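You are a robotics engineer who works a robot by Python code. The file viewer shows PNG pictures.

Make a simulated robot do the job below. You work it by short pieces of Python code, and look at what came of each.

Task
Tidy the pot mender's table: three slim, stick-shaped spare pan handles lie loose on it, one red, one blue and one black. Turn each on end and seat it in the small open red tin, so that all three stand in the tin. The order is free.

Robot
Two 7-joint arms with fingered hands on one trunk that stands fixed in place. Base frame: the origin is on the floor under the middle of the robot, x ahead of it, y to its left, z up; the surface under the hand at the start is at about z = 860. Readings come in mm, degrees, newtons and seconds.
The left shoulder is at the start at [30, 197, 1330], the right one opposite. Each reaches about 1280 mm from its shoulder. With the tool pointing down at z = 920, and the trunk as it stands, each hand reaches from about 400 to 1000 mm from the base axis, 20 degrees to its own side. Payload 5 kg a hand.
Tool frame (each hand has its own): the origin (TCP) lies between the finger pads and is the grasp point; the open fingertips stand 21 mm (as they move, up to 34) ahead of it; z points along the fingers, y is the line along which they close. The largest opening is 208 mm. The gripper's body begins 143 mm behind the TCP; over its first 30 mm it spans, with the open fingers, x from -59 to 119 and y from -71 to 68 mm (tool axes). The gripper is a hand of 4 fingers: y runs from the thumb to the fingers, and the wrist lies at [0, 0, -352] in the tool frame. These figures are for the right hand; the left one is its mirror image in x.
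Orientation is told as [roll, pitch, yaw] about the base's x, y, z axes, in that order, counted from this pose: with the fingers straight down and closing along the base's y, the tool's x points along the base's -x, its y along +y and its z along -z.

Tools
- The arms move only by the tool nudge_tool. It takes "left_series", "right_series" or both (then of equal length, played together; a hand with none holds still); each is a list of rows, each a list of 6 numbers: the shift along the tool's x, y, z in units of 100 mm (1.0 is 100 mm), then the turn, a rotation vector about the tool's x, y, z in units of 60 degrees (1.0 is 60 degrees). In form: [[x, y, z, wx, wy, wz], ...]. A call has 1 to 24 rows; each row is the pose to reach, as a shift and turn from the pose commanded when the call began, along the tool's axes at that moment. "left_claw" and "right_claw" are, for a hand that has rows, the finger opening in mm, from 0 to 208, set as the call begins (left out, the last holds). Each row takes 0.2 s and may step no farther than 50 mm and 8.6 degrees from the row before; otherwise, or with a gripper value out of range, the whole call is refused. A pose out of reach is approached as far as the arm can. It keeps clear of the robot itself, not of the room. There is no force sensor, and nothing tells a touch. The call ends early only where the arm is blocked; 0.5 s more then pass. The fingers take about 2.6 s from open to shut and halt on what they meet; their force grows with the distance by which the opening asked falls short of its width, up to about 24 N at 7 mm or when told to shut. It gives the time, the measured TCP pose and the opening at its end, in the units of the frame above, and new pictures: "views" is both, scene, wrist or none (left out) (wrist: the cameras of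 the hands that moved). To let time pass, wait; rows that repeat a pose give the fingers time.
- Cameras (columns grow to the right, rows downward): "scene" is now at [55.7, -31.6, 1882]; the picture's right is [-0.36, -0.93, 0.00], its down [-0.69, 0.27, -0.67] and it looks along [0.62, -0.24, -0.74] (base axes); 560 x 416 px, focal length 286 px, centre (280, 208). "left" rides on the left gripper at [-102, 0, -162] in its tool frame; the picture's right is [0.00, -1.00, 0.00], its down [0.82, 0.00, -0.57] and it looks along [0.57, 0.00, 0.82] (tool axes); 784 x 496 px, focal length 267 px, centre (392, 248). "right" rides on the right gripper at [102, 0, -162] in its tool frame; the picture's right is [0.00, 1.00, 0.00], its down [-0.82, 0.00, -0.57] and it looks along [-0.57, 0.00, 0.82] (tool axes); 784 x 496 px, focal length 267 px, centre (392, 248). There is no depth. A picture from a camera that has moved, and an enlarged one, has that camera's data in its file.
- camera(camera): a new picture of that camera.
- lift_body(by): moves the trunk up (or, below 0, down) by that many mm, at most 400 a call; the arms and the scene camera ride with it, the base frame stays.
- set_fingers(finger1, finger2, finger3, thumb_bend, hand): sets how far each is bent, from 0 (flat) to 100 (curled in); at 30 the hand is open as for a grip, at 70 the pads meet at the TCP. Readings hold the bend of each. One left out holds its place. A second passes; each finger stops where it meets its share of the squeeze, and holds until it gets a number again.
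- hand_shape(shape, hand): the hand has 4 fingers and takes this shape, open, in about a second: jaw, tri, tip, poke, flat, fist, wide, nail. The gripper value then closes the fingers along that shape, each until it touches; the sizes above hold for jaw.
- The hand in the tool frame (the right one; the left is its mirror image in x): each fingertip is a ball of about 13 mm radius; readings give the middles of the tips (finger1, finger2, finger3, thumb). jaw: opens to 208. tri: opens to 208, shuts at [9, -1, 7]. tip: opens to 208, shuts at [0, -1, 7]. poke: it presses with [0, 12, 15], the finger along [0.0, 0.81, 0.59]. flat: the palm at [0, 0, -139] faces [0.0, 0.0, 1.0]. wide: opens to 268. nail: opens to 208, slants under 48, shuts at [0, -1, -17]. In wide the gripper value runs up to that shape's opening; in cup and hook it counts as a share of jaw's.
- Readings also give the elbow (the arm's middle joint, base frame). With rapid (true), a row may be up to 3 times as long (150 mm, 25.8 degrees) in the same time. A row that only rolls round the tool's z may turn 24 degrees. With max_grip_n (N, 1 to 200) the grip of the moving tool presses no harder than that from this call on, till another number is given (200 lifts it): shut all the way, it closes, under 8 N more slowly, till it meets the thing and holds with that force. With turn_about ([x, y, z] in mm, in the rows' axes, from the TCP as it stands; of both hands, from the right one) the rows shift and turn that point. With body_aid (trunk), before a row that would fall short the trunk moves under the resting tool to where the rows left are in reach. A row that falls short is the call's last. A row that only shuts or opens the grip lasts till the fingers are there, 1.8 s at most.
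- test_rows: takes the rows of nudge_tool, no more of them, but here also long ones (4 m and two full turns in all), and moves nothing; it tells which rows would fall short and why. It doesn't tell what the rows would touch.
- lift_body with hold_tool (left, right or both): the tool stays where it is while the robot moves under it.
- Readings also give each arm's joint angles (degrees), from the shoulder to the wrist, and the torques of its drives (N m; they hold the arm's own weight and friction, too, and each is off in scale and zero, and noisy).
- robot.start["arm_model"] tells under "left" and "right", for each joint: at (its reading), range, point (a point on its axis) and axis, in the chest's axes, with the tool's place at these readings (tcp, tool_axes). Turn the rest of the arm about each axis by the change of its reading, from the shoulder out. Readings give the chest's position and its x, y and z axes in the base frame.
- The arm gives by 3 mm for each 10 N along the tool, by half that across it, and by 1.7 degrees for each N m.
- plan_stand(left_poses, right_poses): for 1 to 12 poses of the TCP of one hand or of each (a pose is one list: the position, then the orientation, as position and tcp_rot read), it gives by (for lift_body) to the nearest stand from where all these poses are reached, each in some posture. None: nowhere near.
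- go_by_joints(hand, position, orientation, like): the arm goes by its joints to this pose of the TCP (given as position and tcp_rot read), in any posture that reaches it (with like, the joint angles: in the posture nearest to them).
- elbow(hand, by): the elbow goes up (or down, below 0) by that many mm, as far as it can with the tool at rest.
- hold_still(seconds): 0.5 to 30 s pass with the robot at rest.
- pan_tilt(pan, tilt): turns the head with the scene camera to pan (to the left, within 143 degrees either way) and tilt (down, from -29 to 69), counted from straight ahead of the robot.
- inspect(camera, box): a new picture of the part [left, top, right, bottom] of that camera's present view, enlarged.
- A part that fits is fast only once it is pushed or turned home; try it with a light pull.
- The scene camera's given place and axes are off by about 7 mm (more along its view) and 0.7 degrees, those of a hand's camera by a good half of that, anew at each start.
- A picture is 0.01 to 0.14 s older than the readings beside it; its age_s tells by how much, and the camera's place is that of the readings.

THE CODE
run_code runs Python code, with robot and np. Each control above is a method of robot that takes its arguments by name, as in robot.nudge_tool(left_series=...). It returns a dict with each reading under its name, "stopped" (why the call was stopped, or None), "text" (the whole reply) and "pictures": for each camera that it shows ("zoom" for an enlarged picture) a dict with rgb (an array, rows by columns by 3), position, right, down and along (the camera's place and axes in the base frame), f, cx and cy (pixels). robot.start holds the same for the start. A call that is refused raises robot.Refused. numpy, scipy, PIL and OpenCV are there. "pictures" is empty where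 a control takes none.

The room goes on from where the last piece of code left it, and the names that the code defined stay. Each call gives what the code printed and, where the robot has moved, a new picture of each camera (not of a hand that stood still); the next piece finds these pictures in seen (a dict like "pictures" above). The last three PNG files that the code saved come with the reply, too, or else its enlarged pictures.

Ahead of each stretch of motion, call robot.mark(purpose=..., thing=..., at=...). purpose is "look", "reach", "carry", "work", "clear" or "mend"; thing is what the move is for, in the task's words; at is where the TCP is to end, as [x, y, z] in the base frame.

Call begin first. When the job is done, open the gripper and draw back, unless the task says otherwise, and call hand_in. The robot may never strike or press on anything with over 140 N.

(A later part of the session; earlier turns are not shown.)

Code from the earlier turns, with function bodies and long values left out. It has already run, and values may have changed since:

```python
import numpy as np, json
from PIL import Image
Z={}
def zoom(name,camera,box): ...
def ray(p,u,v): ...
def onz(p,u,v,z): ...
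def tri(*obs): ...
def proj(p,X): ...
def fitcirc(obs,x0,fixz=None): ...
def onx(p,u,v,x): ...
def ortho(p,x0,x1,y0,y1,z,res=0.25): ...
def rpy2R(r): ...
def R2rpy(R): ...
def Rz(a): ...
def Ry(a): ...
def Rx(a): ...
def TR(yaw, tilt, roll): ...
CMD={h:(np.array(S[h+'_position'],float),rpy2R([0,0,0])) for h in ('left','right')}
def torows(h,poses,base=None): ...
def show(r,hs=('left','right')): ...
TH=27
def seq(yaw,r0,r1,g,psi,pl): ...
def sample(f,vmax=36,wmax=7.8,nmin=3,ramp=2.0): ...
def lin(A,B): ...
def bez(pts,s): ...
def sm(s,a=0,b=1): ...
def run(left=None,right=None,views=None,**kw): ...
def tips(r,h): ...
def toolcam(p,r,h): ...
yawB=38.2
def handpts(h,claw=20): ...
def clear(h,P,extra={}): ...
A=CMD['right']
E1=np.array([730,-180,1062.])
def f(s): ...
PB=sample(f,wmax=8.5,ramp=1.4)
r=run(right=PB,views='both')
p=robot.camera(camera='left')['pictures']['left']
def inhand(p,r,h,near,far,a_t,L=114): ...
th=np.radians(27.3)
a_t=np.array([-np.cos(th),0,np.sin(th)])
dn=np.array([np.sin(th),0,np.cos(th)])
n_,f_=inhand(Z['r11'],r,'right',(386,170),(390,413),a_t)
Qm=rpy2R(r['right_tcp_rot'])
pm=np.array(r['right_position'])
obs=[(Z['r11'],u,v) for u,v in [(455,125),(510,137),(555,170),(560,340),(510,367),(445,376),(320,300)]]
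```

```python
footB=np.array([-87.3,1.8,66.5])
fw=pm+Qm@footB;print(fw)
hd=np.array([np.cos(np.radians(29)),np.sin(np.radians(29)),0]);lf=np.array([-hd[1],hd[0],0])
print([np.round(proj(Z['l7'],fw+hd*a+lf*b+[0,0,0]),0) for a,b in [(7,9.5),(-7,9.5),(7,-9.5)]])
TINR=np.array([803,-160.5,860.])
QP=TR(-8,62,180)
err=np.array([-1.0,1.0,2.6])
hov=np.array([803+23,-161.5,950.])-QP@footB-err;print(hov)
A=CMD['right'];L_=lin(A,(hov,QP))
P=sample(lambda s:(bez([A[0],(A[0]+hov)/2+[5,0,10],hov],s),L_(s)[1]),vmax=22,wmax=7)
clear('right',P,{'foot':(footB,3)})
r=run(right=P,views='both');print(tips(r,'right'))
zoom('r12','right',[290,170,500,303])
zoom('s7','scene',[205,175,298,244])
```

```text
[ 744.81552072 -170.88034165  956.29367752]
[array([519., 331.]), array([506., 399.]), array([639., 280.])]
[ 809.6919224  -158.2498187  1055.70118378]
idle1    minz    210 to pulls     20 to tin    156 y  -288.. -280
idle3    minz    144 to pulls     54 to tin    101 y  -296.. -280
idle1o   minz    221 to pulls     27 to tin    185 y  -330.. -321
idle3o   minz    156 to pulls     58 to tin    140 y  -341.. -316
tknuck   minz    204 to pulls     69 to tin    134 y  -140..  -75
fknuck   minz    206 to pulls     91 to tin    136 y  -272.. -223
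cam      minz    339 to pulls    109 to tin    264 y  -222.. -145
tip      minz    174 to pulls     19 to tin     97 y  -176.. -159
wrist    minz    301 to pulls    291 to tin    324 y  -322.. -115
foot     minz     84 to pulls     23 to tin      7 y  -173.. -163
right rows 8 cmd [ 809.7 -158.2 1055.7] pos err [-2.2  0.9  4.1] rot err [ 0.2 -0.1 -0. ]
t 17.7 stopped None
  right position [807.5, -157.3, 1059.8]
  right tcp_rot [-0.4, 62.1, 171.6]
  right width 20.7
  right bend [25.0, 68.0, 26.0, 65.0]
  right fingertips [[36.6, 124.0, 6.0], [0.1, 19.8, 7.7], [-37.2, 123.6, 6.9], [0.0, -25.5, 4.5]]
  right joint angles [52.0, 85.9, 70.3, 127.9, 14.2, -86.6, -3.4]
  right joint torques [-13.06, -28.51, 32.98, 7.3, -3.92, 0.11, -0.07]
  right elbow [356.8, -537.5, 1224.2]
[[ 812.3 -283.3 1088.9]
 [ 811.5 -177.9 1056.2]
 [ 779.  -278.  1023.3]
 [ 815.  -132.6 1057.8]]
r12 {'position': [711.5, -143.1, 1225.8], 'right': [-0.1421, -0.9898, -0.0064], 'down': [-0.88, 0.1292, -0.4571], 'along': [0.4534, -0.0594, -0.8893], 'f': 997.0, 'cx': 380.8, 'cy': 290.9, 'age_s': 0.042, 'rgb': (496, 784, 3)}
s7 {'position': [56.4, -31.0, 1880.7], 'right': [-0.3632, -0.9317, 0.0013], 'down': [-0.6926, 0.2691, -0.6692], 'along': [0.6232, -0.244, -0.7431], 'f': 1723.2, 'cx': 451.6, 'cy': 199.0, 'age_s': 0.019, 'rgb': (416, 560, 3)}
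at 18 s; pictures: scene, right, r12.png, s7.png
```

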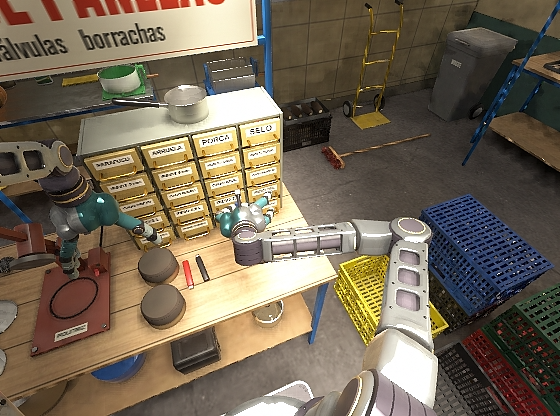

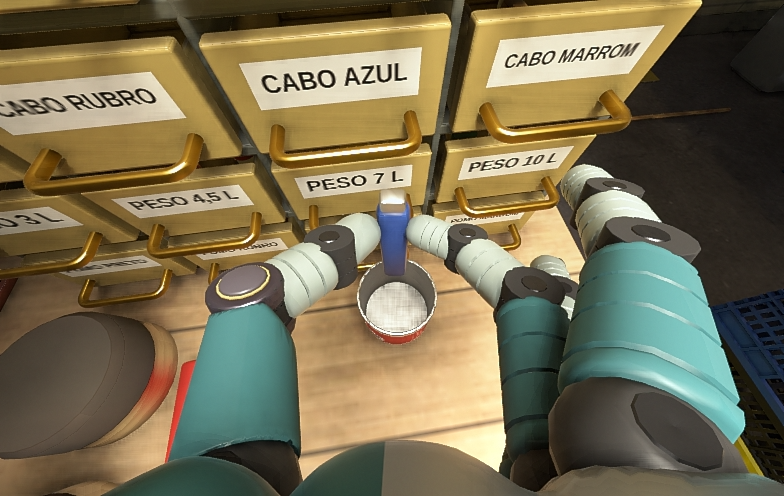

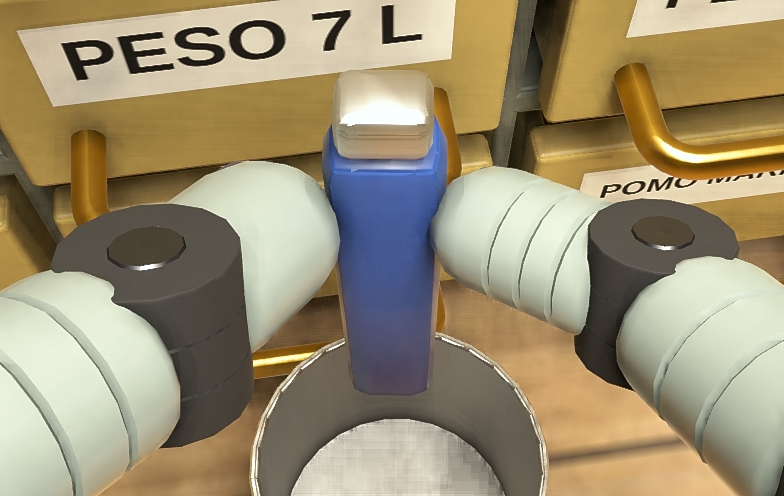

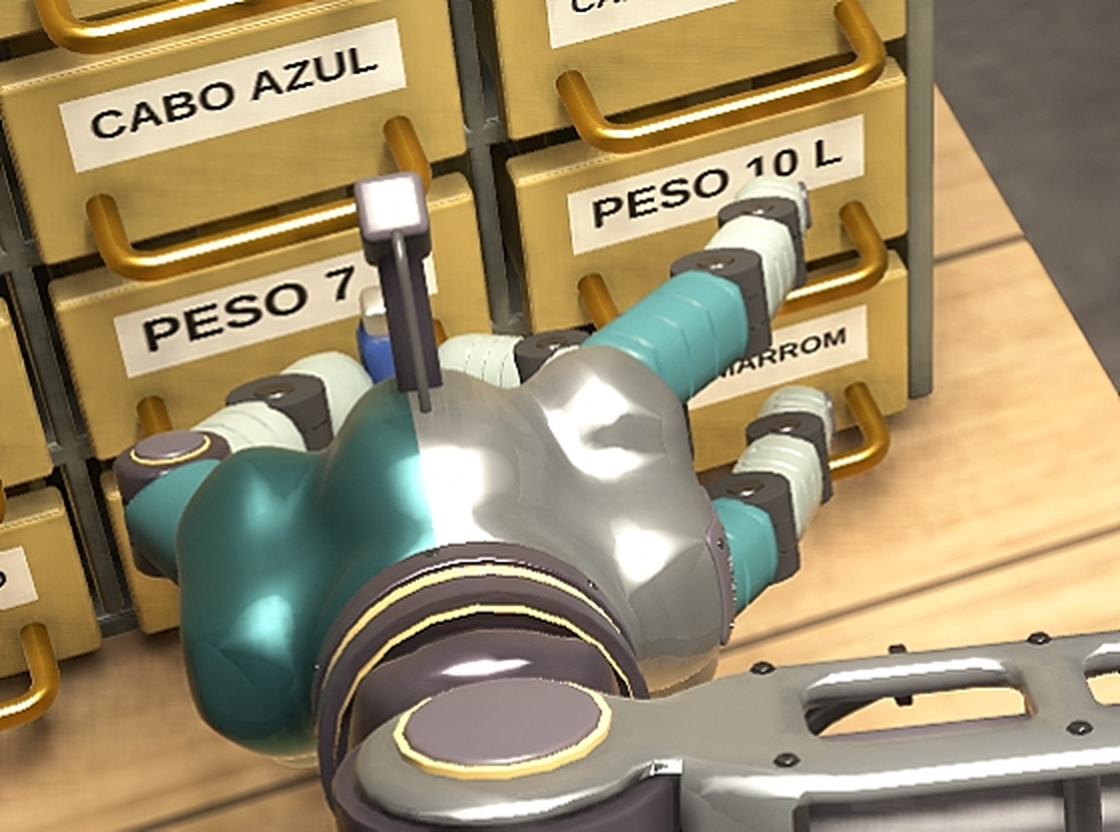

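```python
Qm=rpy2R(r['right_tcp_rot']);pm=np.array(r['right_position'])
obs=[(Z['r12'],u,v) for u,v in [(252,470),(266,405),(305,360),(340,340),(445,337),(500,372),(535,415),(547,475)]]+[(seen['right'],u,v) for u,v in [(397,335.5),(372,326),(425,324)]]
print(fitcirc(obs,[800,-155,44],937))
print('floor',fitcirc([(Z['r12'],u,v) for u,v in [(291,490),(310,455),(350,426),(395,418),(450,431),(485,460),(502,492)]],[800,-155,42],863))
print('foot',pm+Qm@footB,'near edge px',proj(Z['r12'],pm+Qm@(footB-dn*7.5)))
zoom('l8','left',[654,0,784,110])
```

```text
(array([ 800.7, -159.4,   44.1]), array([-0.4,  0.5,  0.2,  0.1, -0.1, -0.8,  0.4,  0.2,  0.3, -0.5,  0.1]))
floor (array([ 801. , -159.2,   41.1]), array([-0.3,  0.3,  0.2, -0.4, -0. ,  0.2, -0.1]))
foot [ 825.04234653 -161.24061504  951.52480602] near edge px [393.02538787 392.12261513]
l8 {'position': [797.6, 258.2, 1307.7], 'right': [0.0043, -1.0, -0.0012], 'down': [-0.8199, -0.0043, 0.5725], 'along': [-0.5725, -0.0014, -0.8199], 'f': 1205.5, 'cx': -983.6, 'cy': 1118.3, 'age_s': 0.041, 'rgb': (496, 784, 3)}
at 18 s; pictures: l8.png
```

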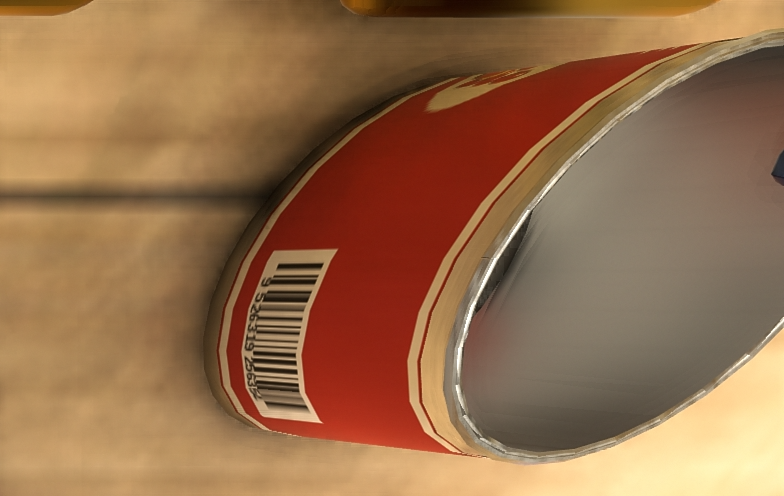

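```python
A=CMD['right'];B=(A[0]+[0,0.5,-88],A[1])
P=sample(lin(A,B),vmax=17,ramp=3)
r=run(right=P,views='wrist');print(tips(r,'right'))
Qm=rpy2R(r['right_tcp_rot']);pm=np.array(r['right_position']);print('foot',pm+Qm@footB)
zoom('r13','right',[290,170,500,303])
```

```text
right rows 9 cmd [ 809.7 -157.7  967.7] pos err [-3.   1.4  3.1] rot err [ 0.1 -0.2 -0. ]
t 19.8 stopped None
  right position [806.7, -156.3, 970.8]
  right tcp_rot [-0.2, 62.2, 171.8]
  right width 21.2
  right bend [26.0, 67.0, 26.0, 65.0]
  right fingertips [[36.6, 124.0, 6.0], [0.1, 19.8, 7.7], [-37.2, 123.6, 6.9], [0.3, -27.9, 5.6]]
  right joint angles [53.8, 91.4, 62.1, 123.8, 4.3, -82.5, -0.7]
  right joint torques [-11.91, -26.87, 32.08, 10.0, -3.79, -0.28, -0.18]
  right elbow [344.2, -527.4, 1177.6]
[[ 811.5 -282.3 1000.2]
 [ 810.7 -176.9  967.3]
 [ 778.3 -277.1  934.5]
 [ 815.6 -129.4  968.5]]
foot [ 824.40546222 -160.43545182  862.55862785]
r13 {'position': [712.4, -142.5, 1136.2], 'right': [-0.1419, -0.9899, -0.0064], 'down': [-0.8789, 0.1289, -0.4594], 'along': [0.4555, -0.0595, -0.8882], 'f': 997.0, 'cx': 380.8, 'cy': 290.9, 'age_s': 0.029, 'rgb': (496, 784, 3)}
at 20 s; pictures: scene, right, r13.png
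```

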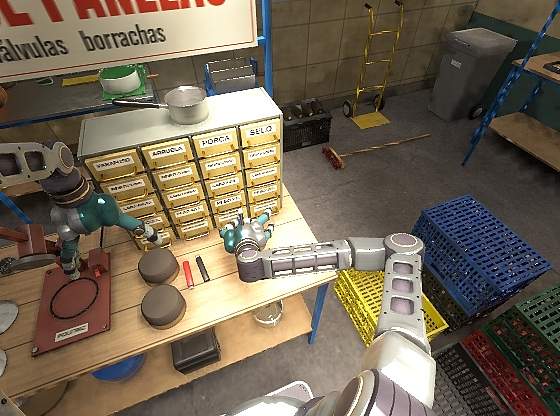

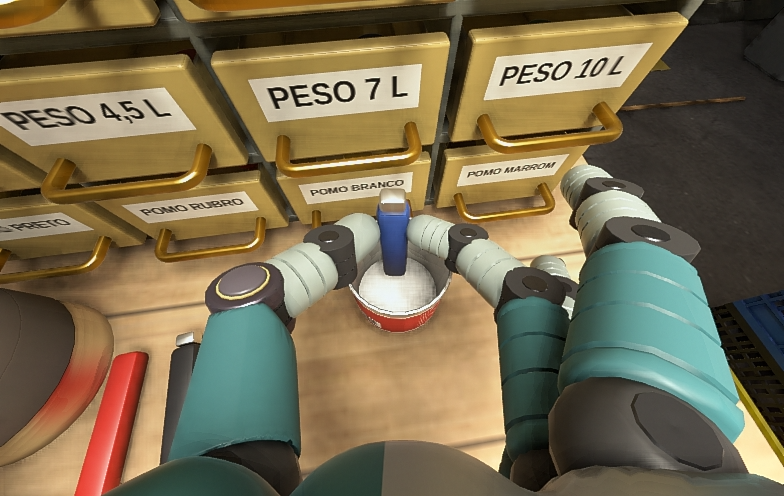

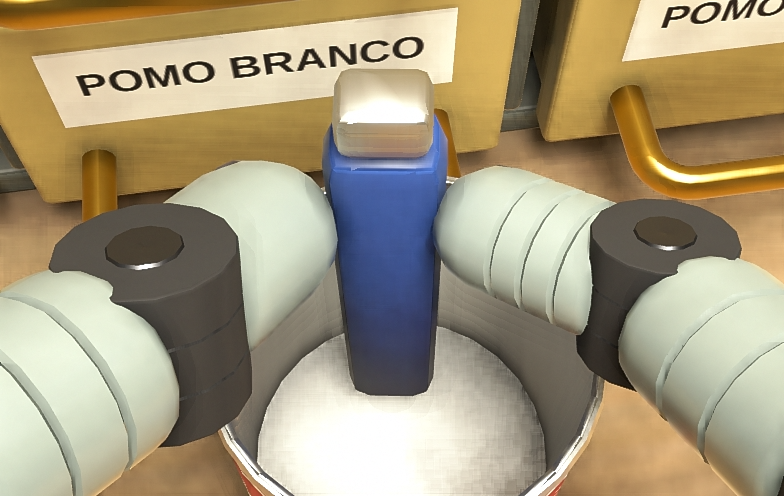

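```python
A=CMD['right']
r=run(right=[(A[0]+[0,0,-2.2],A[1])])
zoom('r14','right',[290,170,500,303])
```

```text
right rows 1 cmd [ 809.7 -157.7  965.5] pos err [-1.2  1.9  4.1] rot err [ 0.1 -0.1 -0. ]
t 20.3 stopped None
  right position [808.5, -155.8, 969.6]
  right tcp_rot [-0.2, 62.1, 171.8]
  right width 21.2
  right bend [26.0, 67.0, 26.0, 65.0]
  right fingertips [[36.6, 124.0, 6.0], [0.1, 19.8, 7.7], [-37.2, 123.6, 6.9], [0.3, -27.9, 5.6]]
  right joint angles [53.8, 91.5, 62.0, 123.8, 4.3, -82.5, -0.7]
  right joint torques [-13.36, -25.41, 31.19, 10.1, -3.76, -0.16, -0.02]
  right elbow [344.2, -527.4, 1177.6]
r14 {'position': [712.9, -141.4, 1135.2], 'right': [-0.1424, -0.9898, -0.0061], 'down': [-0.8798, 0.1294, -0.4573], 'along': [0.4534, -0.0597, -0.8893], 'f': 997.0, 'cx': 380.8, 'cy': 290.9, 'age_s': 0.029, 'rgb': (496, 784, 3)}
at 20 s; pictures: scene, r14.png
```

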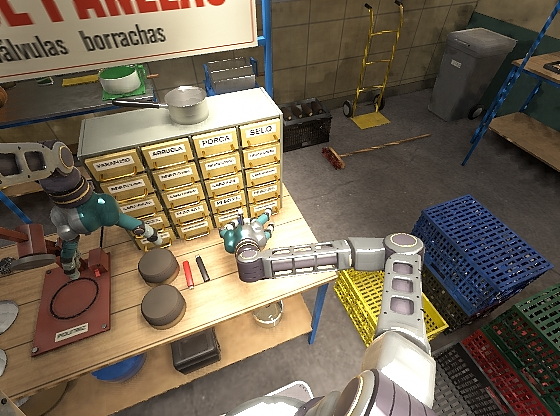

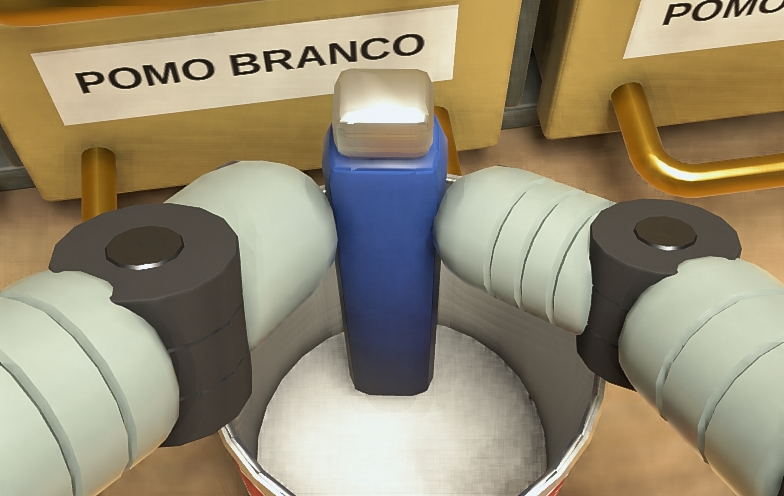

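```python
park=np.array([650,-400,1085.])
robot.mark(purpose='clear',thing='blue handle',at=park.tolist())
A=CMD['right']
hd=np.array([np.cos(np.radians(-8)),np.sin(np.radians(-8)),0])
def f(s): return bez([A[0],A[0]-hd*90+[0,0,35],[670,-230,1085],park],s),TR(-8+33*sm(s,0.15,1),62-10*sm(s,0.15,1),180)
P=[A]+sample(f,vmax=38,wmax=7,ramp=3)
clear('right',P[1:])
print([np.round(p,0).tolist() for p,Q in P[:6]])
t=robot.test_rows(right_series=torows('right',P));print(t['text'])
if 'every row' in t['text']:
    r=run(right=P,right_claw=44,views='both')
    zoom('s8','scene',[205,190,298,259])
```

```text
idle1    minz    122 to pulls     28 to tin     88 y  -502.. -284
idle3    minz     56 to pulls     62 to tin     66 y  -521.. -279
idle1o   minz    133 to pulls     55 to tin    125 y  -545.. -319
idle3o   minz     68 to pulls     89 to tin    108 y  -565.. -314
tknuck   minz    116 to pulls     74 to tin     57 y  -354..  -73
fknuck   minz    118 to pulls     96 to tin     59 y  -490.. -222
cam      minz    251 to pulls    115 to tin    179 y  -426.. -144
tip      minz     86 to pulls     25 to tin      9 y  -398.. -157
wrist    minz    213 to pulls    296 to tin    269 y  -517.. -113
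[[810.0, -158.0, 966.0], [804.0, -157.0, 968.0], [788.0, -157.0, 975.0], [763.0, -161.0, 990.0], [737.0, -174.0, 1009.0], [716.0, -195.0, 1027.0]]
every row is in reach
right fingertips at the last pose, as now bent (base frame): [[726.0, -499.0, 1113.0], [663.0, -414.0, 1083.0], [685.0, -518.0, 1054.0], [641.0, -373.0, 1085.0]]
right rows 14 cmd [ 650. -400. 1085.] pos err [-1.7  0.   2.1] rot err [ 0.2 -0.2 -0. ]
t 24.7 stopped None
  right position [648.3, -400.0, 1087.1]
  right tcp_rot [-0.1, 52.3, -155.1]
  right width 43.8
  right bend [0.0, 62.0, 0.0, 62.0]
  right fingertips [[36.9, 164.3, -19.9], [0.2, 35.0, 8.3], [-37.0, 164.3, -19.0], [0.2, -35.9, 6.4]]
  right joint angles [93.3, 37.0, 65.0, 127.8, 46.2, 2.5, -32.9]
  right joint torques [-7.55, -26.19, 27.42, -9.08, -0.09, 2.36, -0.09]
  right elbow [56.0, -610.9, 1577.4]
s8 {'position': [54.7, -32.9, 1883.5], 'right': [-0.3633, -0.9317, 0.0001], 'down': [-0.692, 0.2698, -0.6696], 'along': [0.6238, -0.2433, -0.7427], 'f': 1723.2, 'cx': 451.6, 'cy': 108.6, 'age_s': 0.033, 'rgb': (416, 560, 3)}
at 25 s; pictures: scene, right, s8.png
```

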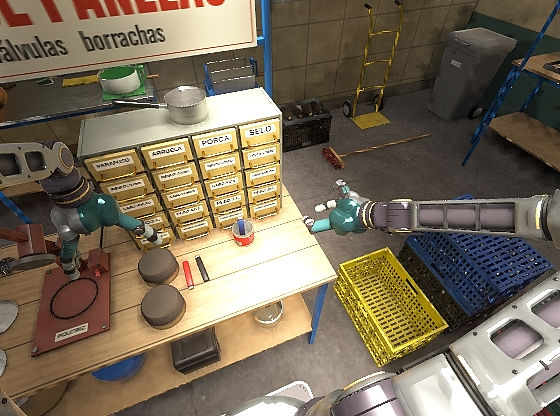

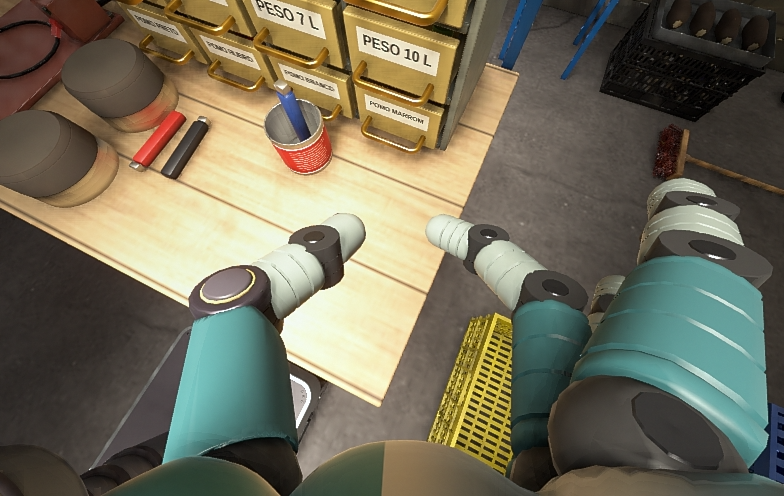

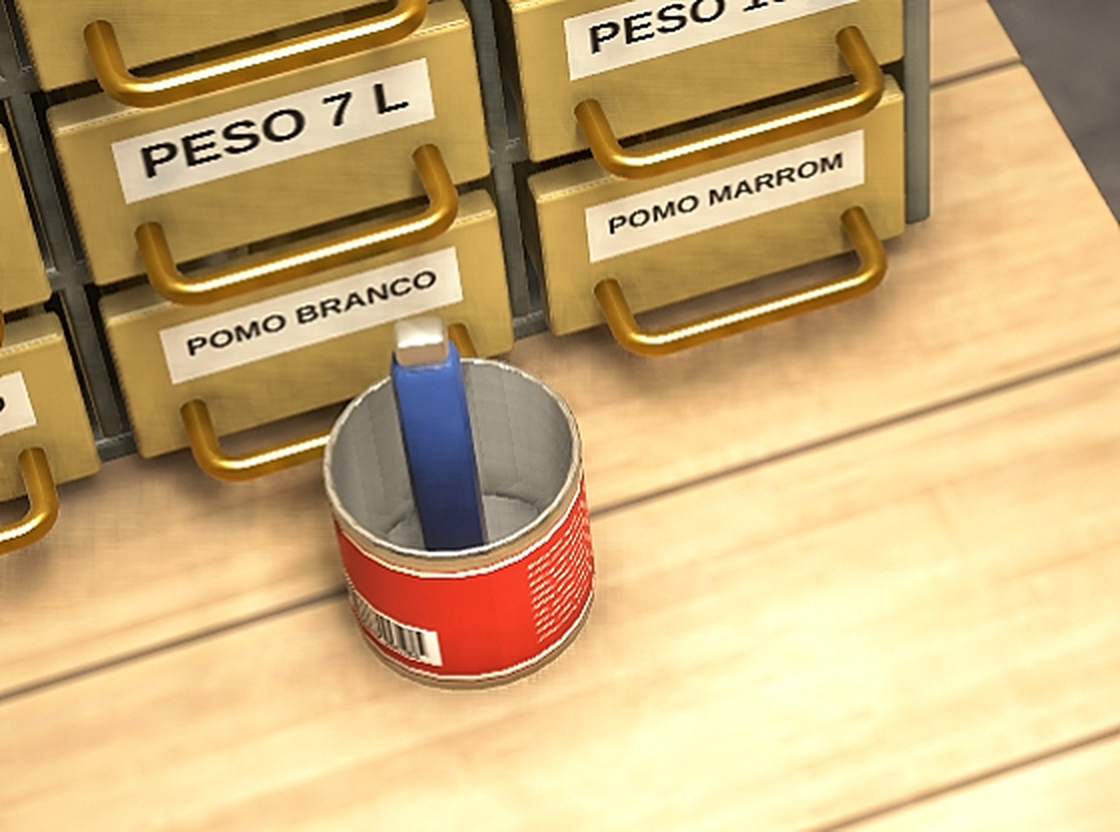

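```python
p11=np.array([728.6,-178.2,1064.6]);Q11=rpy2R([-0.4,62.0,-151.4])
def t11(x): return np.round(Q11.T@(x[0]-p11),1),x[1]
raw11=dict(Z['r11']);raw11.update(f=267.3,cx=392,cy=248)
print('thumb j2 cap',t11(tri((Z['r11'],122,253),(Z['s6'],368/2,473/2))))
print('thumb knuckle cap',t11(tri((raw11,243,279),(Z['s6'],365/2,555/2))))
print('finger j2 cap',t11(tri((Z['r11'],694,236),(Z['s6'],543/2,305/2))))
print('finger knuckle cap',t11(tri((raw11,535,283),(Z['s6'],682/2,285/2))))
zoom('r15','right',[0,30,260,215])
zoom('l9','left',[370,0,560,260])
zoom('s9','scene',[125,240,235,335])
```

```text
thumb j2 cap (array([ 12.6, -39.2, -22.9]), [0.0, 0.0])
thumb knuckle cap (array([ 15.8, -72.8, -64.6]), [0.8, 0.8])
finger j2 cap (array([ 7.4, 50.6, -7.5]), [1.3, 1.3])
finger knuckle cap (array([ 18.8,  61.5, -71.2]), [2.8, 2.8])
r15 {'position': [589.3, -428.5, 1268.0], 'right': [0.4193, -0.9078, -0.0039], 'down': [-0.8664, -0.3989, -0.3004], 'along': [0.2712, 0.1293, -0.9538], 'f': 716.8, 'cx': 1051.0, 'cy': 584.5, 'age_s': 0.023, 'rgb': (496, 784, 3)}
l9 {'position': [796.4, 256.0, 1308.4], 'right': [0.0027, -1.0, -0.001], 'down': [-0.8196, -0.0028, 0.5729], 'along': [-0.5729, -0.0008, -0.8196], 'f': 510.0, 'cx': 252.7, 'cy': 473.1, 'age_s': 0.021, 'rgb': (496, 784, 3)}
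s9 {'position': [54.7, -32.9, 1883.5], 'right': [-0.3633, -0.9317, 0.0001], 'down': [-0.692, 0.2698, -0.6696], 'along': [0.6238, -0.2433, -0.7427], 'f': 1253.2, 'cx': 717.9, 'cy': -140.1, 'age_s': 0.033, 'rgb': (416, 560, 3)}
at 25 s; pictures: r15.png, l9.png, s9.png
```

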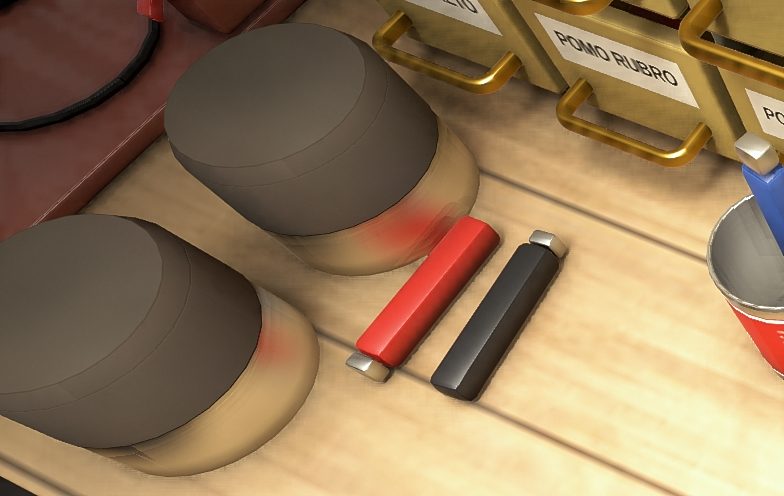

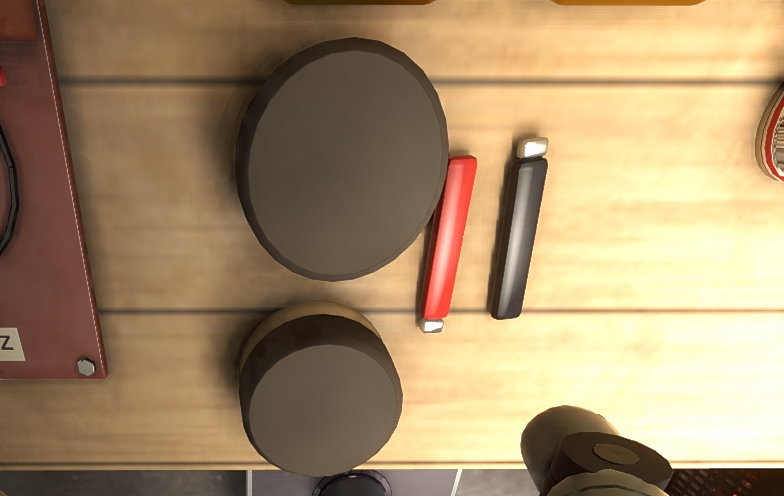

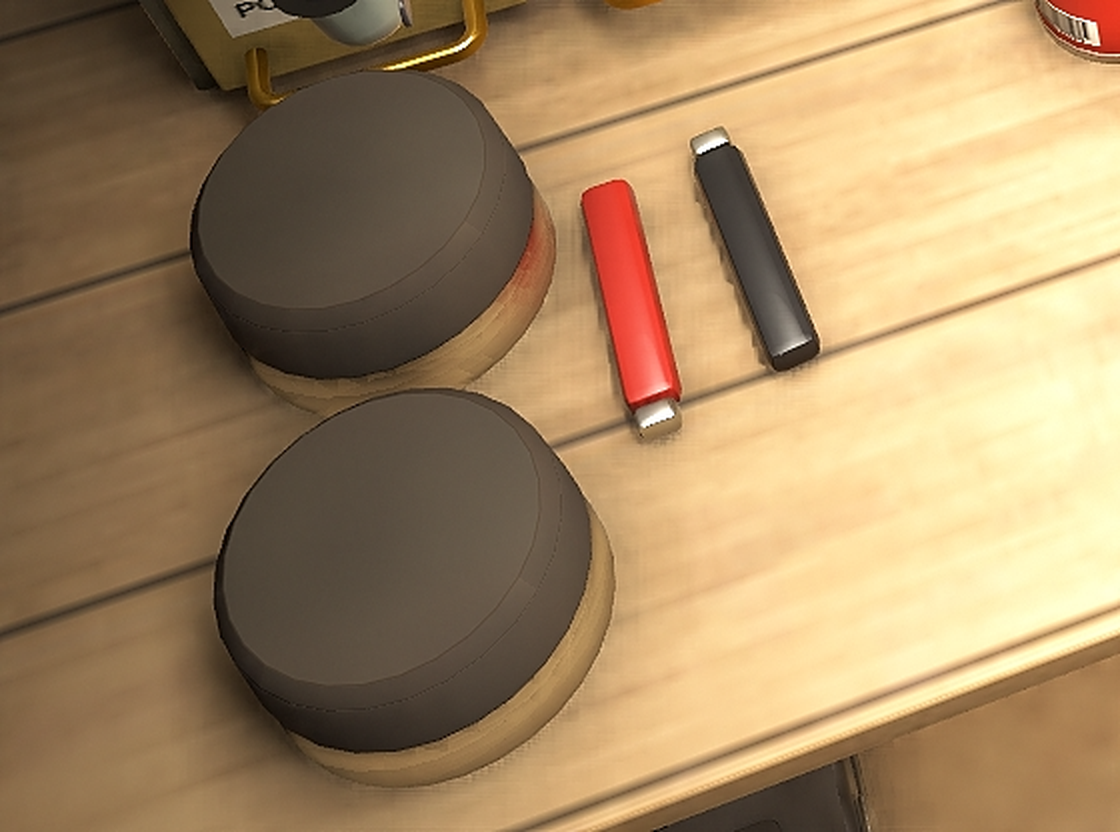

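```python
t1=[(Z['s9'],u/2,v/2) for u,v in [(200,240),(230,290),(300,310),(390,292),(460,235),(487,160),(470,105),(380,71)]]+[(Z['r15'],u,v) for u,v in [(167,120),(200,160),(270,163),(330,128),(364,70),(350,35),(290,23),(210,55)]]
t2=[(Z['s9'],u/2,v/2) for u,v in [(224,600),(260,665),(340,684),(440,655),(520,575),(539,490),(510,415),(430,389)]]+[(Z['r15'],u,v) for u,v in [(40,390),(110,357),(155,300),(160,255),(130,220),(80,214)]]
print(fitcirc(t1,[767,199,60,940]));print(fitcirc(t2,[597,199,60,940]))
BL=[np.array([767.5,198.5]),np.array([597.,198.5])]
def thumbpts(w):
    d=(w-20)/2
    pts=[]
    chain=[([0,-55,-135],19),([0,-73-0.35*d,-66],19),([0,-40-0.7*d,-22],16),([0,-26-d,5],14)]
    for (a,ra),(b,rb) in zip(chain[:-1],chain[1:]):
        for s in np.linspace(0,1,8): pts.append((np.array(a)*(1-s)+np.array(b)*s,ra*(1-s)+rb*s))
    for c,rad,hw in ((chain[1][0],19,18),(chain[2][0],15,15)):
        for a in np.linspace(0,2*np.pi,24):
            for x in (-hw,hw): pts.append((np.array(c)+[x,rad*np.cos(a),rad*np.sin(a)],0))
    return pts
def blockclear(p,Q,w):
    out=[]
    for c in BL:
        m=1e9
        for v,rad in thumbpts(w):
            W=p+Q@v;dr=np.hypot(*(W[:2]-c))-70;dz=W[2]-941
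            m=min(m,(np.hypot(dr,dz) if dr>0 and dz>0 else max(dr,dz))-rad)
        out.append(round(m,1))
    return out
PIN=np.array([0,-1.5,7.0])
for th in (12,18,22,27):
    Q=TR(8,th,180);print('black',th,blockclear(np.array([683,41,878.5])-Q@PIN,Q,34))
for gx in (672,680,688):
  for th in (8,12,16,20,27):
    print('red',gx,th,[(yw,blockclear(np.array([gx,99.5,878.5])-TR(yw,th,180)@PIN,TR(yw,th,180),36)) for yw in (2,-4,-10,-16,-22)])
```

```text
(array([771.8, 200.3,  60.4, 933.1]), array([ 0.1,  1.1,  0.9,  3. ,  2.5,  0.5,  0.2, -1.3, -1.7, -2.2, -0.5,
       -3.7, -1. ,  3. ,  1.6, -2.5]))
(array([601.2, 199.8,  60.9, 933.5]), array([-0.1,  1. , -0.9, -0.6, -0.3, -1.2,  1.4,  0.4,  0.8,  1.4, -0.7,
       -1.1, -0. , -0.1]))
black 12 [np.float64(44.8), np.float64(11.6)]
black 18 [np.float64(50.9), np.float64(9.0)]
black 22 [np.float64(54.8), np.float64(7.4)]
black 27 [np.float64(59.7), np.float64(6.3)]
red 672 8 [(2, [np.float64(19.7), np.float64(-15.6)]), (-4, [np.float64(10.7), np.float64(-11.4)]), (-10, [np.float64(2.1), np.float64(-5.1)]), (-16, [np.float64(-3.1), np.float64(2.0)]), (-22, [np.float64(-5.4), np.float64(9.2)])]
red 672 12 [(2, [np.float64(23.8), np.float64(-19.1)]), (-4, [np.float64(15.1), np.float64(-15.3)]), (-10, [np.float64(6.2), np.float64(-9.6)]), (-16, [np.float64(-0.9), np.float64(-2.7)]), (-22, [np.float64(-4.8), np.float64(4.6)])]
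red 672 16 [(2, [np.float64(27.9), np.float64(-22.6)]), (-4, [np.float64(19.2), np.float64(-17.4)]), (-10, [np.float64(10.4), np.float64(-14.2)]), (-16, [np.float64(2.1), np.float64(-7.3)]), (-22, [np.float64(-2.3), np.float64(-0.2)])]
red 672 20 [(2, [np.float64(29.8), np.float64(-23.9)]), (-4, [np.float64(23.3), np.float64(-21.0)]), (-10, [np.float64(14.6), np.float64(-18.4)]), (-16, [np.float64(5.8), np.float64(-11.9)]), (-22, [np.float64(-1.2), np.float64(-5.2)])]
red 672 27 [(2, [np.float64(32.5), np.float64(-26.8)]), (-4, [np.float64(27.5), np.float64(-26.8)]), (-10, [np.float64(21.6), np.float64(-21.8)]), (-16, [np.float64(12.8), np.float64(-19.3)]), (-22, [np.float64(3.9), np.float64(-14.1)])]
red 680 8 [(2, [np.float64(11.8), np.float64(-10.6)]), (-4, [np.float64(2.8), np.float64(-5.7)]), (-10, [np.float64(-3.1), np.float64(2.3)]), (-16, [np.float64(-6.2), np.float64(9.5)]), (-22, [np.float64(-11.3), np.float64(16.8)])]
red 680 12 [(2, [np.float64(15.9), np.float64(-14.5)]), (-4, [np.float64(7.2), np.float64(-9.4)]), (-10, [np.float64(-1.0), np.float64(-2.3)]), (-16, [np.float64(-4.9), np.float64(4.7)]), (-22, [np.float64(-8.6), np.float64(12.1)])]
red 680 16 [(2, [np.float64(20.1), np.float64(-16.9)]), (-4, [np.float64(11.3), np.float64(-13.4)]), (-10, [np.float64(2.7), np.float64(-6.9)]), (-16, [np.float64(-3.0), np.float64(-0.4)]), (-22, [np.float64(-5.6), np.float64(7.1)])]
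red 680 20 [(2, [np.float64(22.6), np.float64(-19.1)]), (-4, [np.float64(15.4), np.float64(-17.8)]), (-10, [np.float64(6.7), np.float64(-11.4)]), (-16, [np.float64(-1.4), np.float64(-5.4)]), (-22, [np.float64(-4.6), np.float64(2.0)])]
red 680 27 [(2, [np.float64(25.3), np.float64(-24.8)]), (-4, [np.float64(20.4), np.float64(-21.6)]), (-10, [np.float64(13.7), np.float64(-18.7)]), (-16, [np.float64(4.9), np.float64(-14.3)]), (-22, [np.float64(-3.1), np.float64(-6.7)])]
red 688 8 [(2, [np.float64(3.9), np.float64(-6.1)]), (-4, [np.float64(-3.4), np.float64(0.8)]), (-10, [np.float64(-6.5), np.float64(9.7)]), (-16, [np.float64(-12.4), np.float64(17.0)]), (-22, [np.float64(-16.4), np.float64(24.3)])]
red 688 12 [(2, [np.float64(8.0), np.float64(-9.7)]), (-4, [np.float64(-0.6), np.float64(-2.5)]), (-10, [np.float64(-4.9), np.float64(4.7)]), (-16, [np.float64(-9.5), np.float64(12.0)]), (-22, [np.float64(-15.1), np.float64(19.4)])]
red 688 16 [(2, [np.float64(12.2), np.float64(-12.2)]), (-4, [np.float64(3.5), np.float64(-6.7)]), (-10, [np.float64(-3.5), np.float64(-0.3)]), (-16, [np.float64(-6.1), np.float64(6.9)]), (-22, [np.float64(-12.9), np.float64(14.3)])]
red 688 20 [(2, [np.float64(15.6), np.float64(-16.3)]), (-4, [np.float64(7.5), np.float64(-11.2)]), (-10, [np.float64(-1.0), np.float64(-5.4)]), (-16, [np.float64(-4.6), np.float64(1.8)]), (-22, [np.float64(-9.9), np.float64(9.2)])]
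red 688 27 [(2, [np.float64(18.2), np.float64(-21.6)]), (-4, [np.float64(13.5), np.float64(-17.5)]), (-10, [np.float64(5.8), np.float64(-14.2)]), (-16, [np.float64(-2.8), np.float64(-7.0)]), (-22, [np.float64(-5.6), np.float64(-0.2)])]
at 25 s; pictures: none, as the robot has not moved
```

```python
yawK=8.0;THK=22
aK=np.array([np.cos(np.radians(yawK)),np.sin(np.radians(yawK)),0]);QK=TR(yawK,THK,180)
gK=np.array([657,37,878.5])+aK*26
tK=gK-QK@PIN;print(tK)
robot.mark(purpose='reach',thing='black handle',at=tK.round().tolist())
A=CMD['left'];hK=tK+[0,-1.5,24]
def f(s):
    u=min(1,s/0.93)
    return bez([A[0],[620,170,1130],[640,40,1070],hK+[-5,0,70],hK],s),TR(yawK*u,THK*u,180*u)
P=sample(f,vmax=36,wmax=8.5,ramp=1.5);print(len(P))
clear('left',P)
print([blockclear(p,Q,40) for p,Q in P[-4:]])
t=robot.test_rows(left_series=torows('left',P[:24]));print(t['text'])
```

```text
[680.3590028   38.76815239 884.99028698]
23
idle1    minz     14 to pulls     61 to tin     66 y   -92..  374
idle3    minz     41 to pulls     53 to tin     40 y   -81..  377
idle1o   minz     37 to pulls     28 to tin     59 y  -131..  413
idle3o   minz     64 to pulls     24 to tin     20 y  -121..  416
tknuck   minz     89 to pulls    142 to tin    242 y    87..  175
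fknuck   minz     90 to pulls    123 to tin    118 y   -40..  324
cam      minz    133 to pulls     33 to tin    268 y   -39..  246
tip      minz     24 to pulls    144 to tin    165 y    38..  251
wrist    minz    315 to pulls    104 to tin    337 y    19..  250
[[np.float64(78.8), np.float64(45.0)], [np.float64(70.1), np.float64(38.5)], [np.float64(63.7), np.float64(25.8)], [np.float64(60.2), np.float64(17.5)]]
every row is in reach
left fingertips at the last pose, as now bent (base frame): [[663.0, -81.0, 889.0], [697.0, -76.0, 903.0], [731.0, -72.0, 916.0], [664.0, 158.0, 905.0]]
at 25 s; pictures: scene
```

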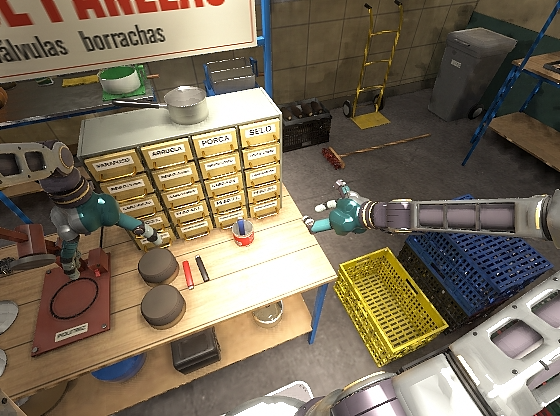

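```python
d=min(np.linalg.norm(p+Q@np.array([x,164,-19])-np.array([826,-158,z])) for p,Q in P for x in (-37,37) for z in (940,965,990));print('to blue',d)
assert d>50
r=robot.hand_shape(shape='tip',hand='left');show(r,['left'])
r=run(left=P,left_claw=34,views='both');print(tips(r,'left'))
zoom('l10','left',[280,130,504,272])
zoom('r16','right',[40,60,300,225])
```

```text
to blue 88.65426533024723
t 25.6 stopped None
  left position [694.7, 256.4, 1146.4]
  left tcp_rot [0.0, 0.1, 0.1]
  left width 207.8
  left bend [1.0, 30.0, 1.0, 25.0]
  left fingertips [[-37.3, 161.8, -17.6], [0.5, 117.2, 7.8], [37.3, 162.8, -18.8], [0.6, -120.1, 5.4]]
  left joint angles [-6.1, 29.6, -8.0, 95.2, -19.5, 56.7, 100.0]
  left joint torques [-10.28, -45.69, 8.41, -14.9, 0.29, 0.59, 0.01]
  left elbow [301.3, 314.8, 1713.4]
left rows 23 cmd [680.4  37.3 909. ] pos err [-1.2 -0.1 -0.5] rot err [ 0.4  0.1 -0.1]
t 30.7 stopped None
  left position [679.2, 37.2, 908.5]
  left tcp_rot [-0.4, 22.0, -172.2]
  left width 34.2
  left bend [1.0, 63.0, 0.0, 63.0]
  left fingertips [[-36.7, 159.8, -15.5], [0.5, 29.7, 7.5], [37.2, 164.1, -20.1], [-0.3, -31.9, 4.4]]
  left joint angles [-17.0, 49.9, -2.6, 117.5, -99.0, 25.5, 25.7]
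  left joint torques [-9.52, -48.18, 8.42, -6.82, -0.11, 1.14, 0.14]
  left elbow [405.7, 185.3, 1624.1]
[[ 661.9 -126.6  908.1]
 [ 686.5    8.3  901.5]
 [ 728.6 -121.8  940. ]
 [ 676.1   69.   904.5]]
l10 {'position': [524.8, 16.0, 1021.7], 'right': [-0.1417, 0.9899, 0.0042], 'down': [0.5425, 0.0741, 0.8368], 'along': [0.8281, 0.1208, -0.5474], 'f': 933.8, 'cx': 392.0, 'cy': 412.2, 'age_s': 0.027, 'rgb': (496, 784, 3)}
r16 {'position': [589.5, -428.4, 1267.9], 'right': [0.4189, -0.908, -0.0037], 'down': [-0.8668, -0.3986, -0.2996], 'along': [0.2706, 0.1287, -0.954], 'f': 803.7, 'cx': 1059.3, 'cy': 565.1, 'age_s': 0.028, 'rgb': (496, 784, 3)}
at 31 s; pictures: scene, left, l10.png, r16.png
```

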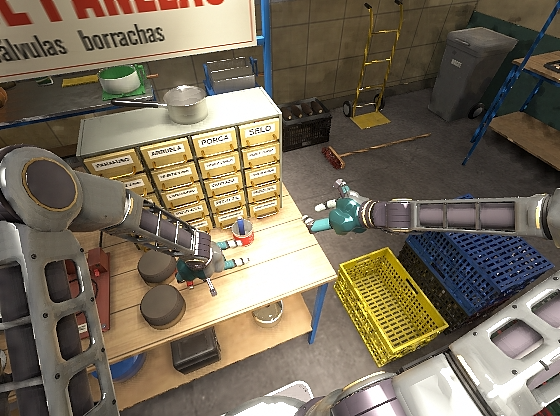

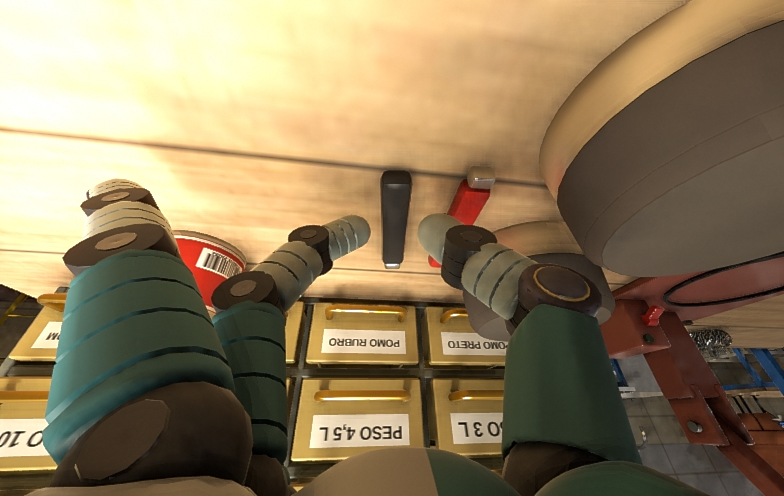

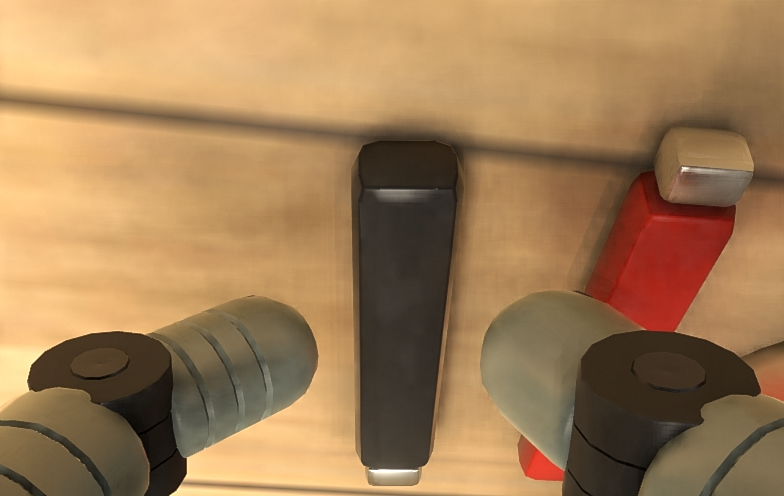

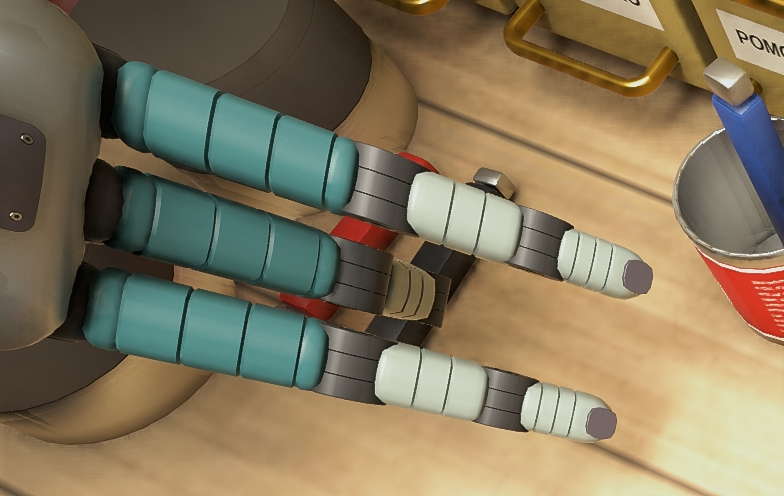

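```python
print([np.round(onz(Z['l10'],u,v,875.5),1) for u,v in [(409,190),(395,465),(692,220)]])
print('tri black near',tri((Z['l10'],409,190),(Z['l1'],328,438)),'red near',tri((Z['l10'],692,219),(Z['l1'],165,436)))
print('tips px',[np.round(proj(Z['l10'],t),1) for t in tips(r,'left')[[1,3]]])
A=CMD['left'];B=(A[0]+[0,0,-24.5],A[1])
r=run(left=sample(lin(A,B),vmax=11));print(tips(r,'left'))
zoom('l11','left',[297,140,487,260])
```

```text
[array([661.2,  39.7, 875.5]), array([775.7,  53.5, 875.5]), array([661.4, 102.2, 875.5])]
tri black near (array([657.9,  39. , 879.2]), [0.2, 0.2]) red near (array([658.1, 100.1, 878.7]), [0.1, 0.1])
tips px [array([246.2, 349.1]), array([537.6, 354.7])]
left rows 5 cmd [680.4  37.3 884.5] pos err [-0.2  1.3  3.1] rot err [ 0.3 -0.2  0. ]
t 32.9 stopped None
  left position [680.2, 38.6, 887.6]
  left tcp_rot [-0.3, 22.2, -172.1]
  left width 34.2
  left bend [0.0, 63.0, 0.0, 63.0]
  left fingertips [[-37.0, 162.4, -16.9], [0.5, 29.7, 7.5], [37.2, 164.1, -20.1], [-0.3, -31.9, 4.4]]
  left joint angles [-16.0, 52.3, -2.5, 116.9, -103.6, 25.7, 29.9]
  left joint torques [-10.42, -48.12, 8.74, -6.57, -0.25, 1.3, 0.22]
  left elbow [421.6, 180.7, 1609.8]
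[[ 662.6 -127.9  888.5]
 [ 687.6    9.7  880.7]
 [ 729.7 -120.3  919.5]
 [ 677.1   70.4  883.6]]
l11 {'position': [527.0, 16.0, 998.8], 'right': [-0.1439, 0.9895, 0.0037], 'down': [0.5405, 0.0755, 0.838], 'along': [0.8289, 0.1226, -0.5457], 'f': 1103.1, 'cx': 392.0, 'cy': 446.1, 'age_s': 0.03, 'rgb': (496, 784, 3)}
at 33 s; pictures: scene, left, l11.png
```

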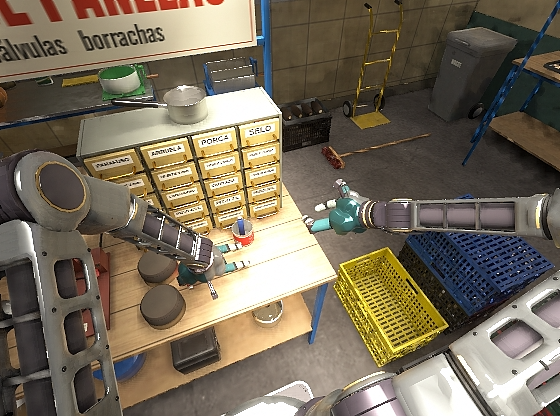

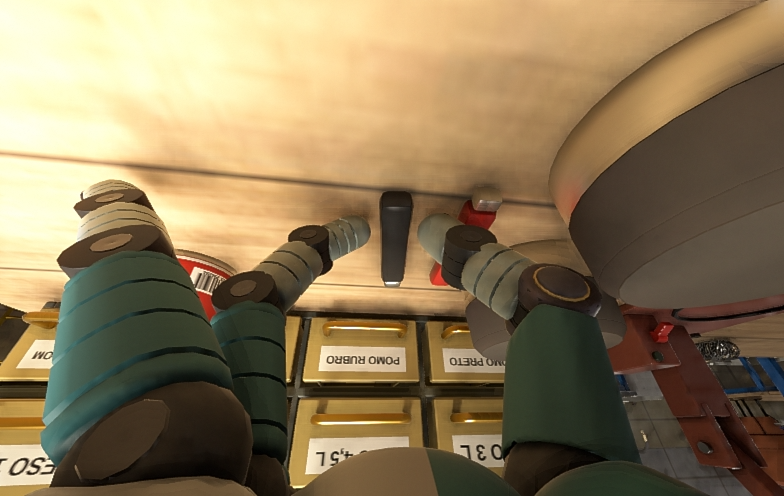

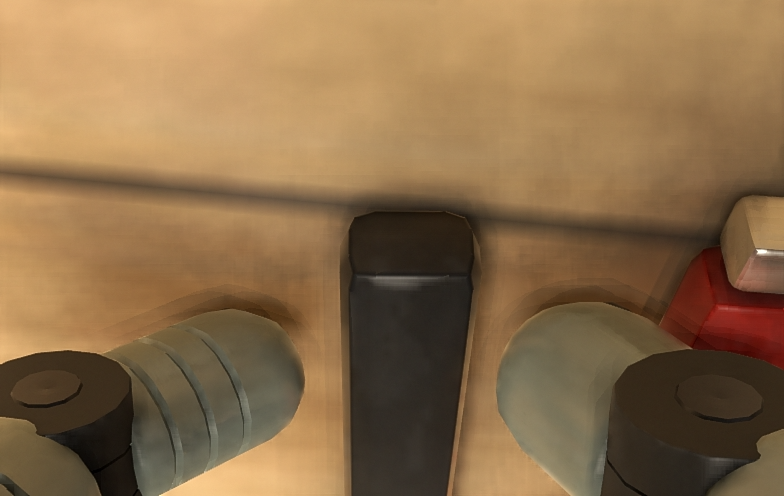

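```python
A=CMD['left']
r=run(left=[(A[0]+[0,0,-3],A[1])]);print(tips(r,'left'))
zoom('l12','left',[297,140,487,260])
```

```text
left rows 1 cmd [680.4  37.3 881.5] pos err [-0.4  2.2  2.3] rot err [ 0.3 -0.1 -0.1]
t 33.2 stopped None
  left position [680.0, 39.5, 883.8]
  left tcp_rot [-0.3, 22.1, -172.2]
  left width 34.7
  left bend [0.0, 63.0, 0.0, 63.0]
  left fingertips [[-37.0, 162.4, -16.9], [0.5, 29.7, 7.5], [37.2, 164.1, -20.1], [-0.3, -31.9, 4.4]]
  left joint angles [-15.9, 52.5, -2.5, 116.9, -104.1, 25.8, 30.3]
  left joint torques [-9.35, -44.92, 8.41, -6.14, 0.08, 0.94, 0.15]
  left elbow [417.9, 182.8, 1608.4]
[[ 662.1 -127.   884.7]
 [ 687.3   10.6  876.9]
 [ 729.3 -119.5  915.6]
 [ 677.    71.3  879.8]]
l12 {'position': [525.6, 16.3, 995.4], 'right': [-0.1438, 0.9896, 0.005], 'down': [0.5396, 0.0741, 0.8387], 'along': [0.8296, 0.1233, -0.5447], 'f': 1103.1, 'cx': 392.0, 'cy': 446.1, 'age_s': 0.014, 'rgb': (496, 784, 3)}
at 33 s; pictures: scene, l12.png
```

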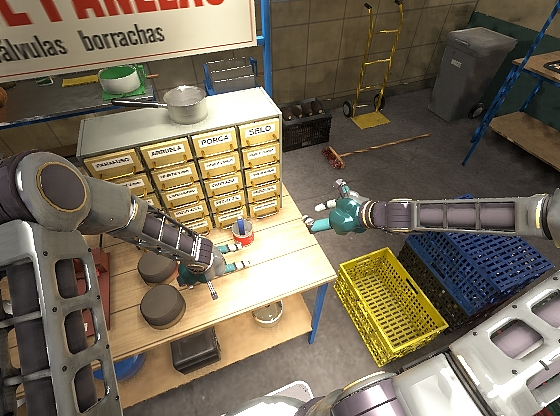

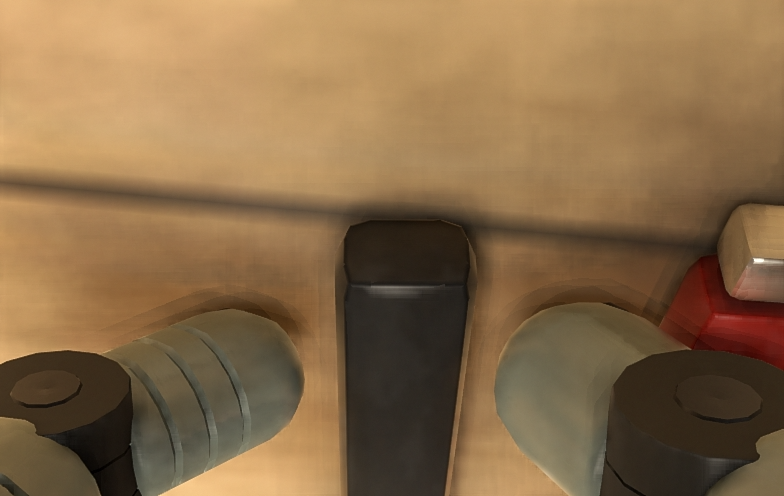

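```python
A=CMD['left']
r=run(left=[A,A],left_claw=0,max_grip_n=18)
zoom('l13','left',[297,140,487,260])
if 15<r['left_width']<27:
    robot.mark(purpose='carry',thing='black handle',at=[788,-155,970])
    r=run(left=[(A[0]+[0,0,d],A[1]) for d in (4,10,18,26,34,40)],views='wrist')
    zoom('l14','left',[297,175,487,295])
```

```text
left rows 2 cmd [680.4  37.3 881.5] pos err [-1.9  3.8  3.3] rot err [ 0.9 -0.1  0. ]
t 34.1 stopped None
  left position [678.5, 41.1, 884.8]
  left tcp_rot [-0.9, 22.2, -172.3]
  left width 17.8
  left bend [1.0, 66.0, 0.0, 66.0]
  left fingertips [[-36.9, 160.6, -16.5], [-0.5, 21.7, 9.2], [37.2, 164.1, -20.1], [0.4, -27.2, 6.8]]
  left joint angles [-16.2, 52.5, -2.6, 116.8, -103.4, 26.2, 29.8]
  left joint torques [-11.03, -42.81, 9.98, -4.86, 0.04, -0.21, 0.33]
  left elbow [421.4, 178.8, 1608.1]
l13 {'position': [524.7, 16.1, 998.0], 'right': [-0.1438, 0.9895, 0.0124], 'down': [0.539, 0.0678, 0.8396], 'along': [0.83, 0.1274, -0.5431], 'f': 1103.1, 'cx': 392.0, 'cy': 446.1, 'age_s': 0.015, 'rgb': (496, 784, 3)}
left rows 6 cmd [680.4  37.3 921.5] pos err [-2.1  0.4  0.5] rot err [ 0.4  0.2 -0.1]
t 35.8 stopped None
  left position [678.3, 37.7, 922.0]
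  left tcp_rot [-0.4, 21.9, -172.2]
  left width 18.5
  left bend [24.0, 67.0, 24.0, 66.0]
  left fingertips [[-37.1, 126.8, 4.8], [0.5, 20.8, 9.2], [37.2, 126.8, 5.2], [-0.2, -26.1, 6.0]]
  left joint angles [-17.1, 48.3, -2.4, 118.1, -96.7, 25.5, 23.4]
  left joint torques [-10.69, -47.31, 8.56, -7.77, -0.18, 1.28, 0.14]
  left elbow [398.6, 190.1, 1633.7]
l14 {'position': [523.1, 16.8, 1034.4], 'right': [-0.1421, 0.9899, 0.003], 'down': [0.54, 0.075, 0.8383], 'along': [0.8295, 0.1208, -0.5452], 'f': 1103.1, 'cx': 392.0, 'cy': 301.6, 'age_s': 0.017, 'rgb': (496, 784, 3)}
at 36 s; pictures: scene, left, l13.png, l14.png
```

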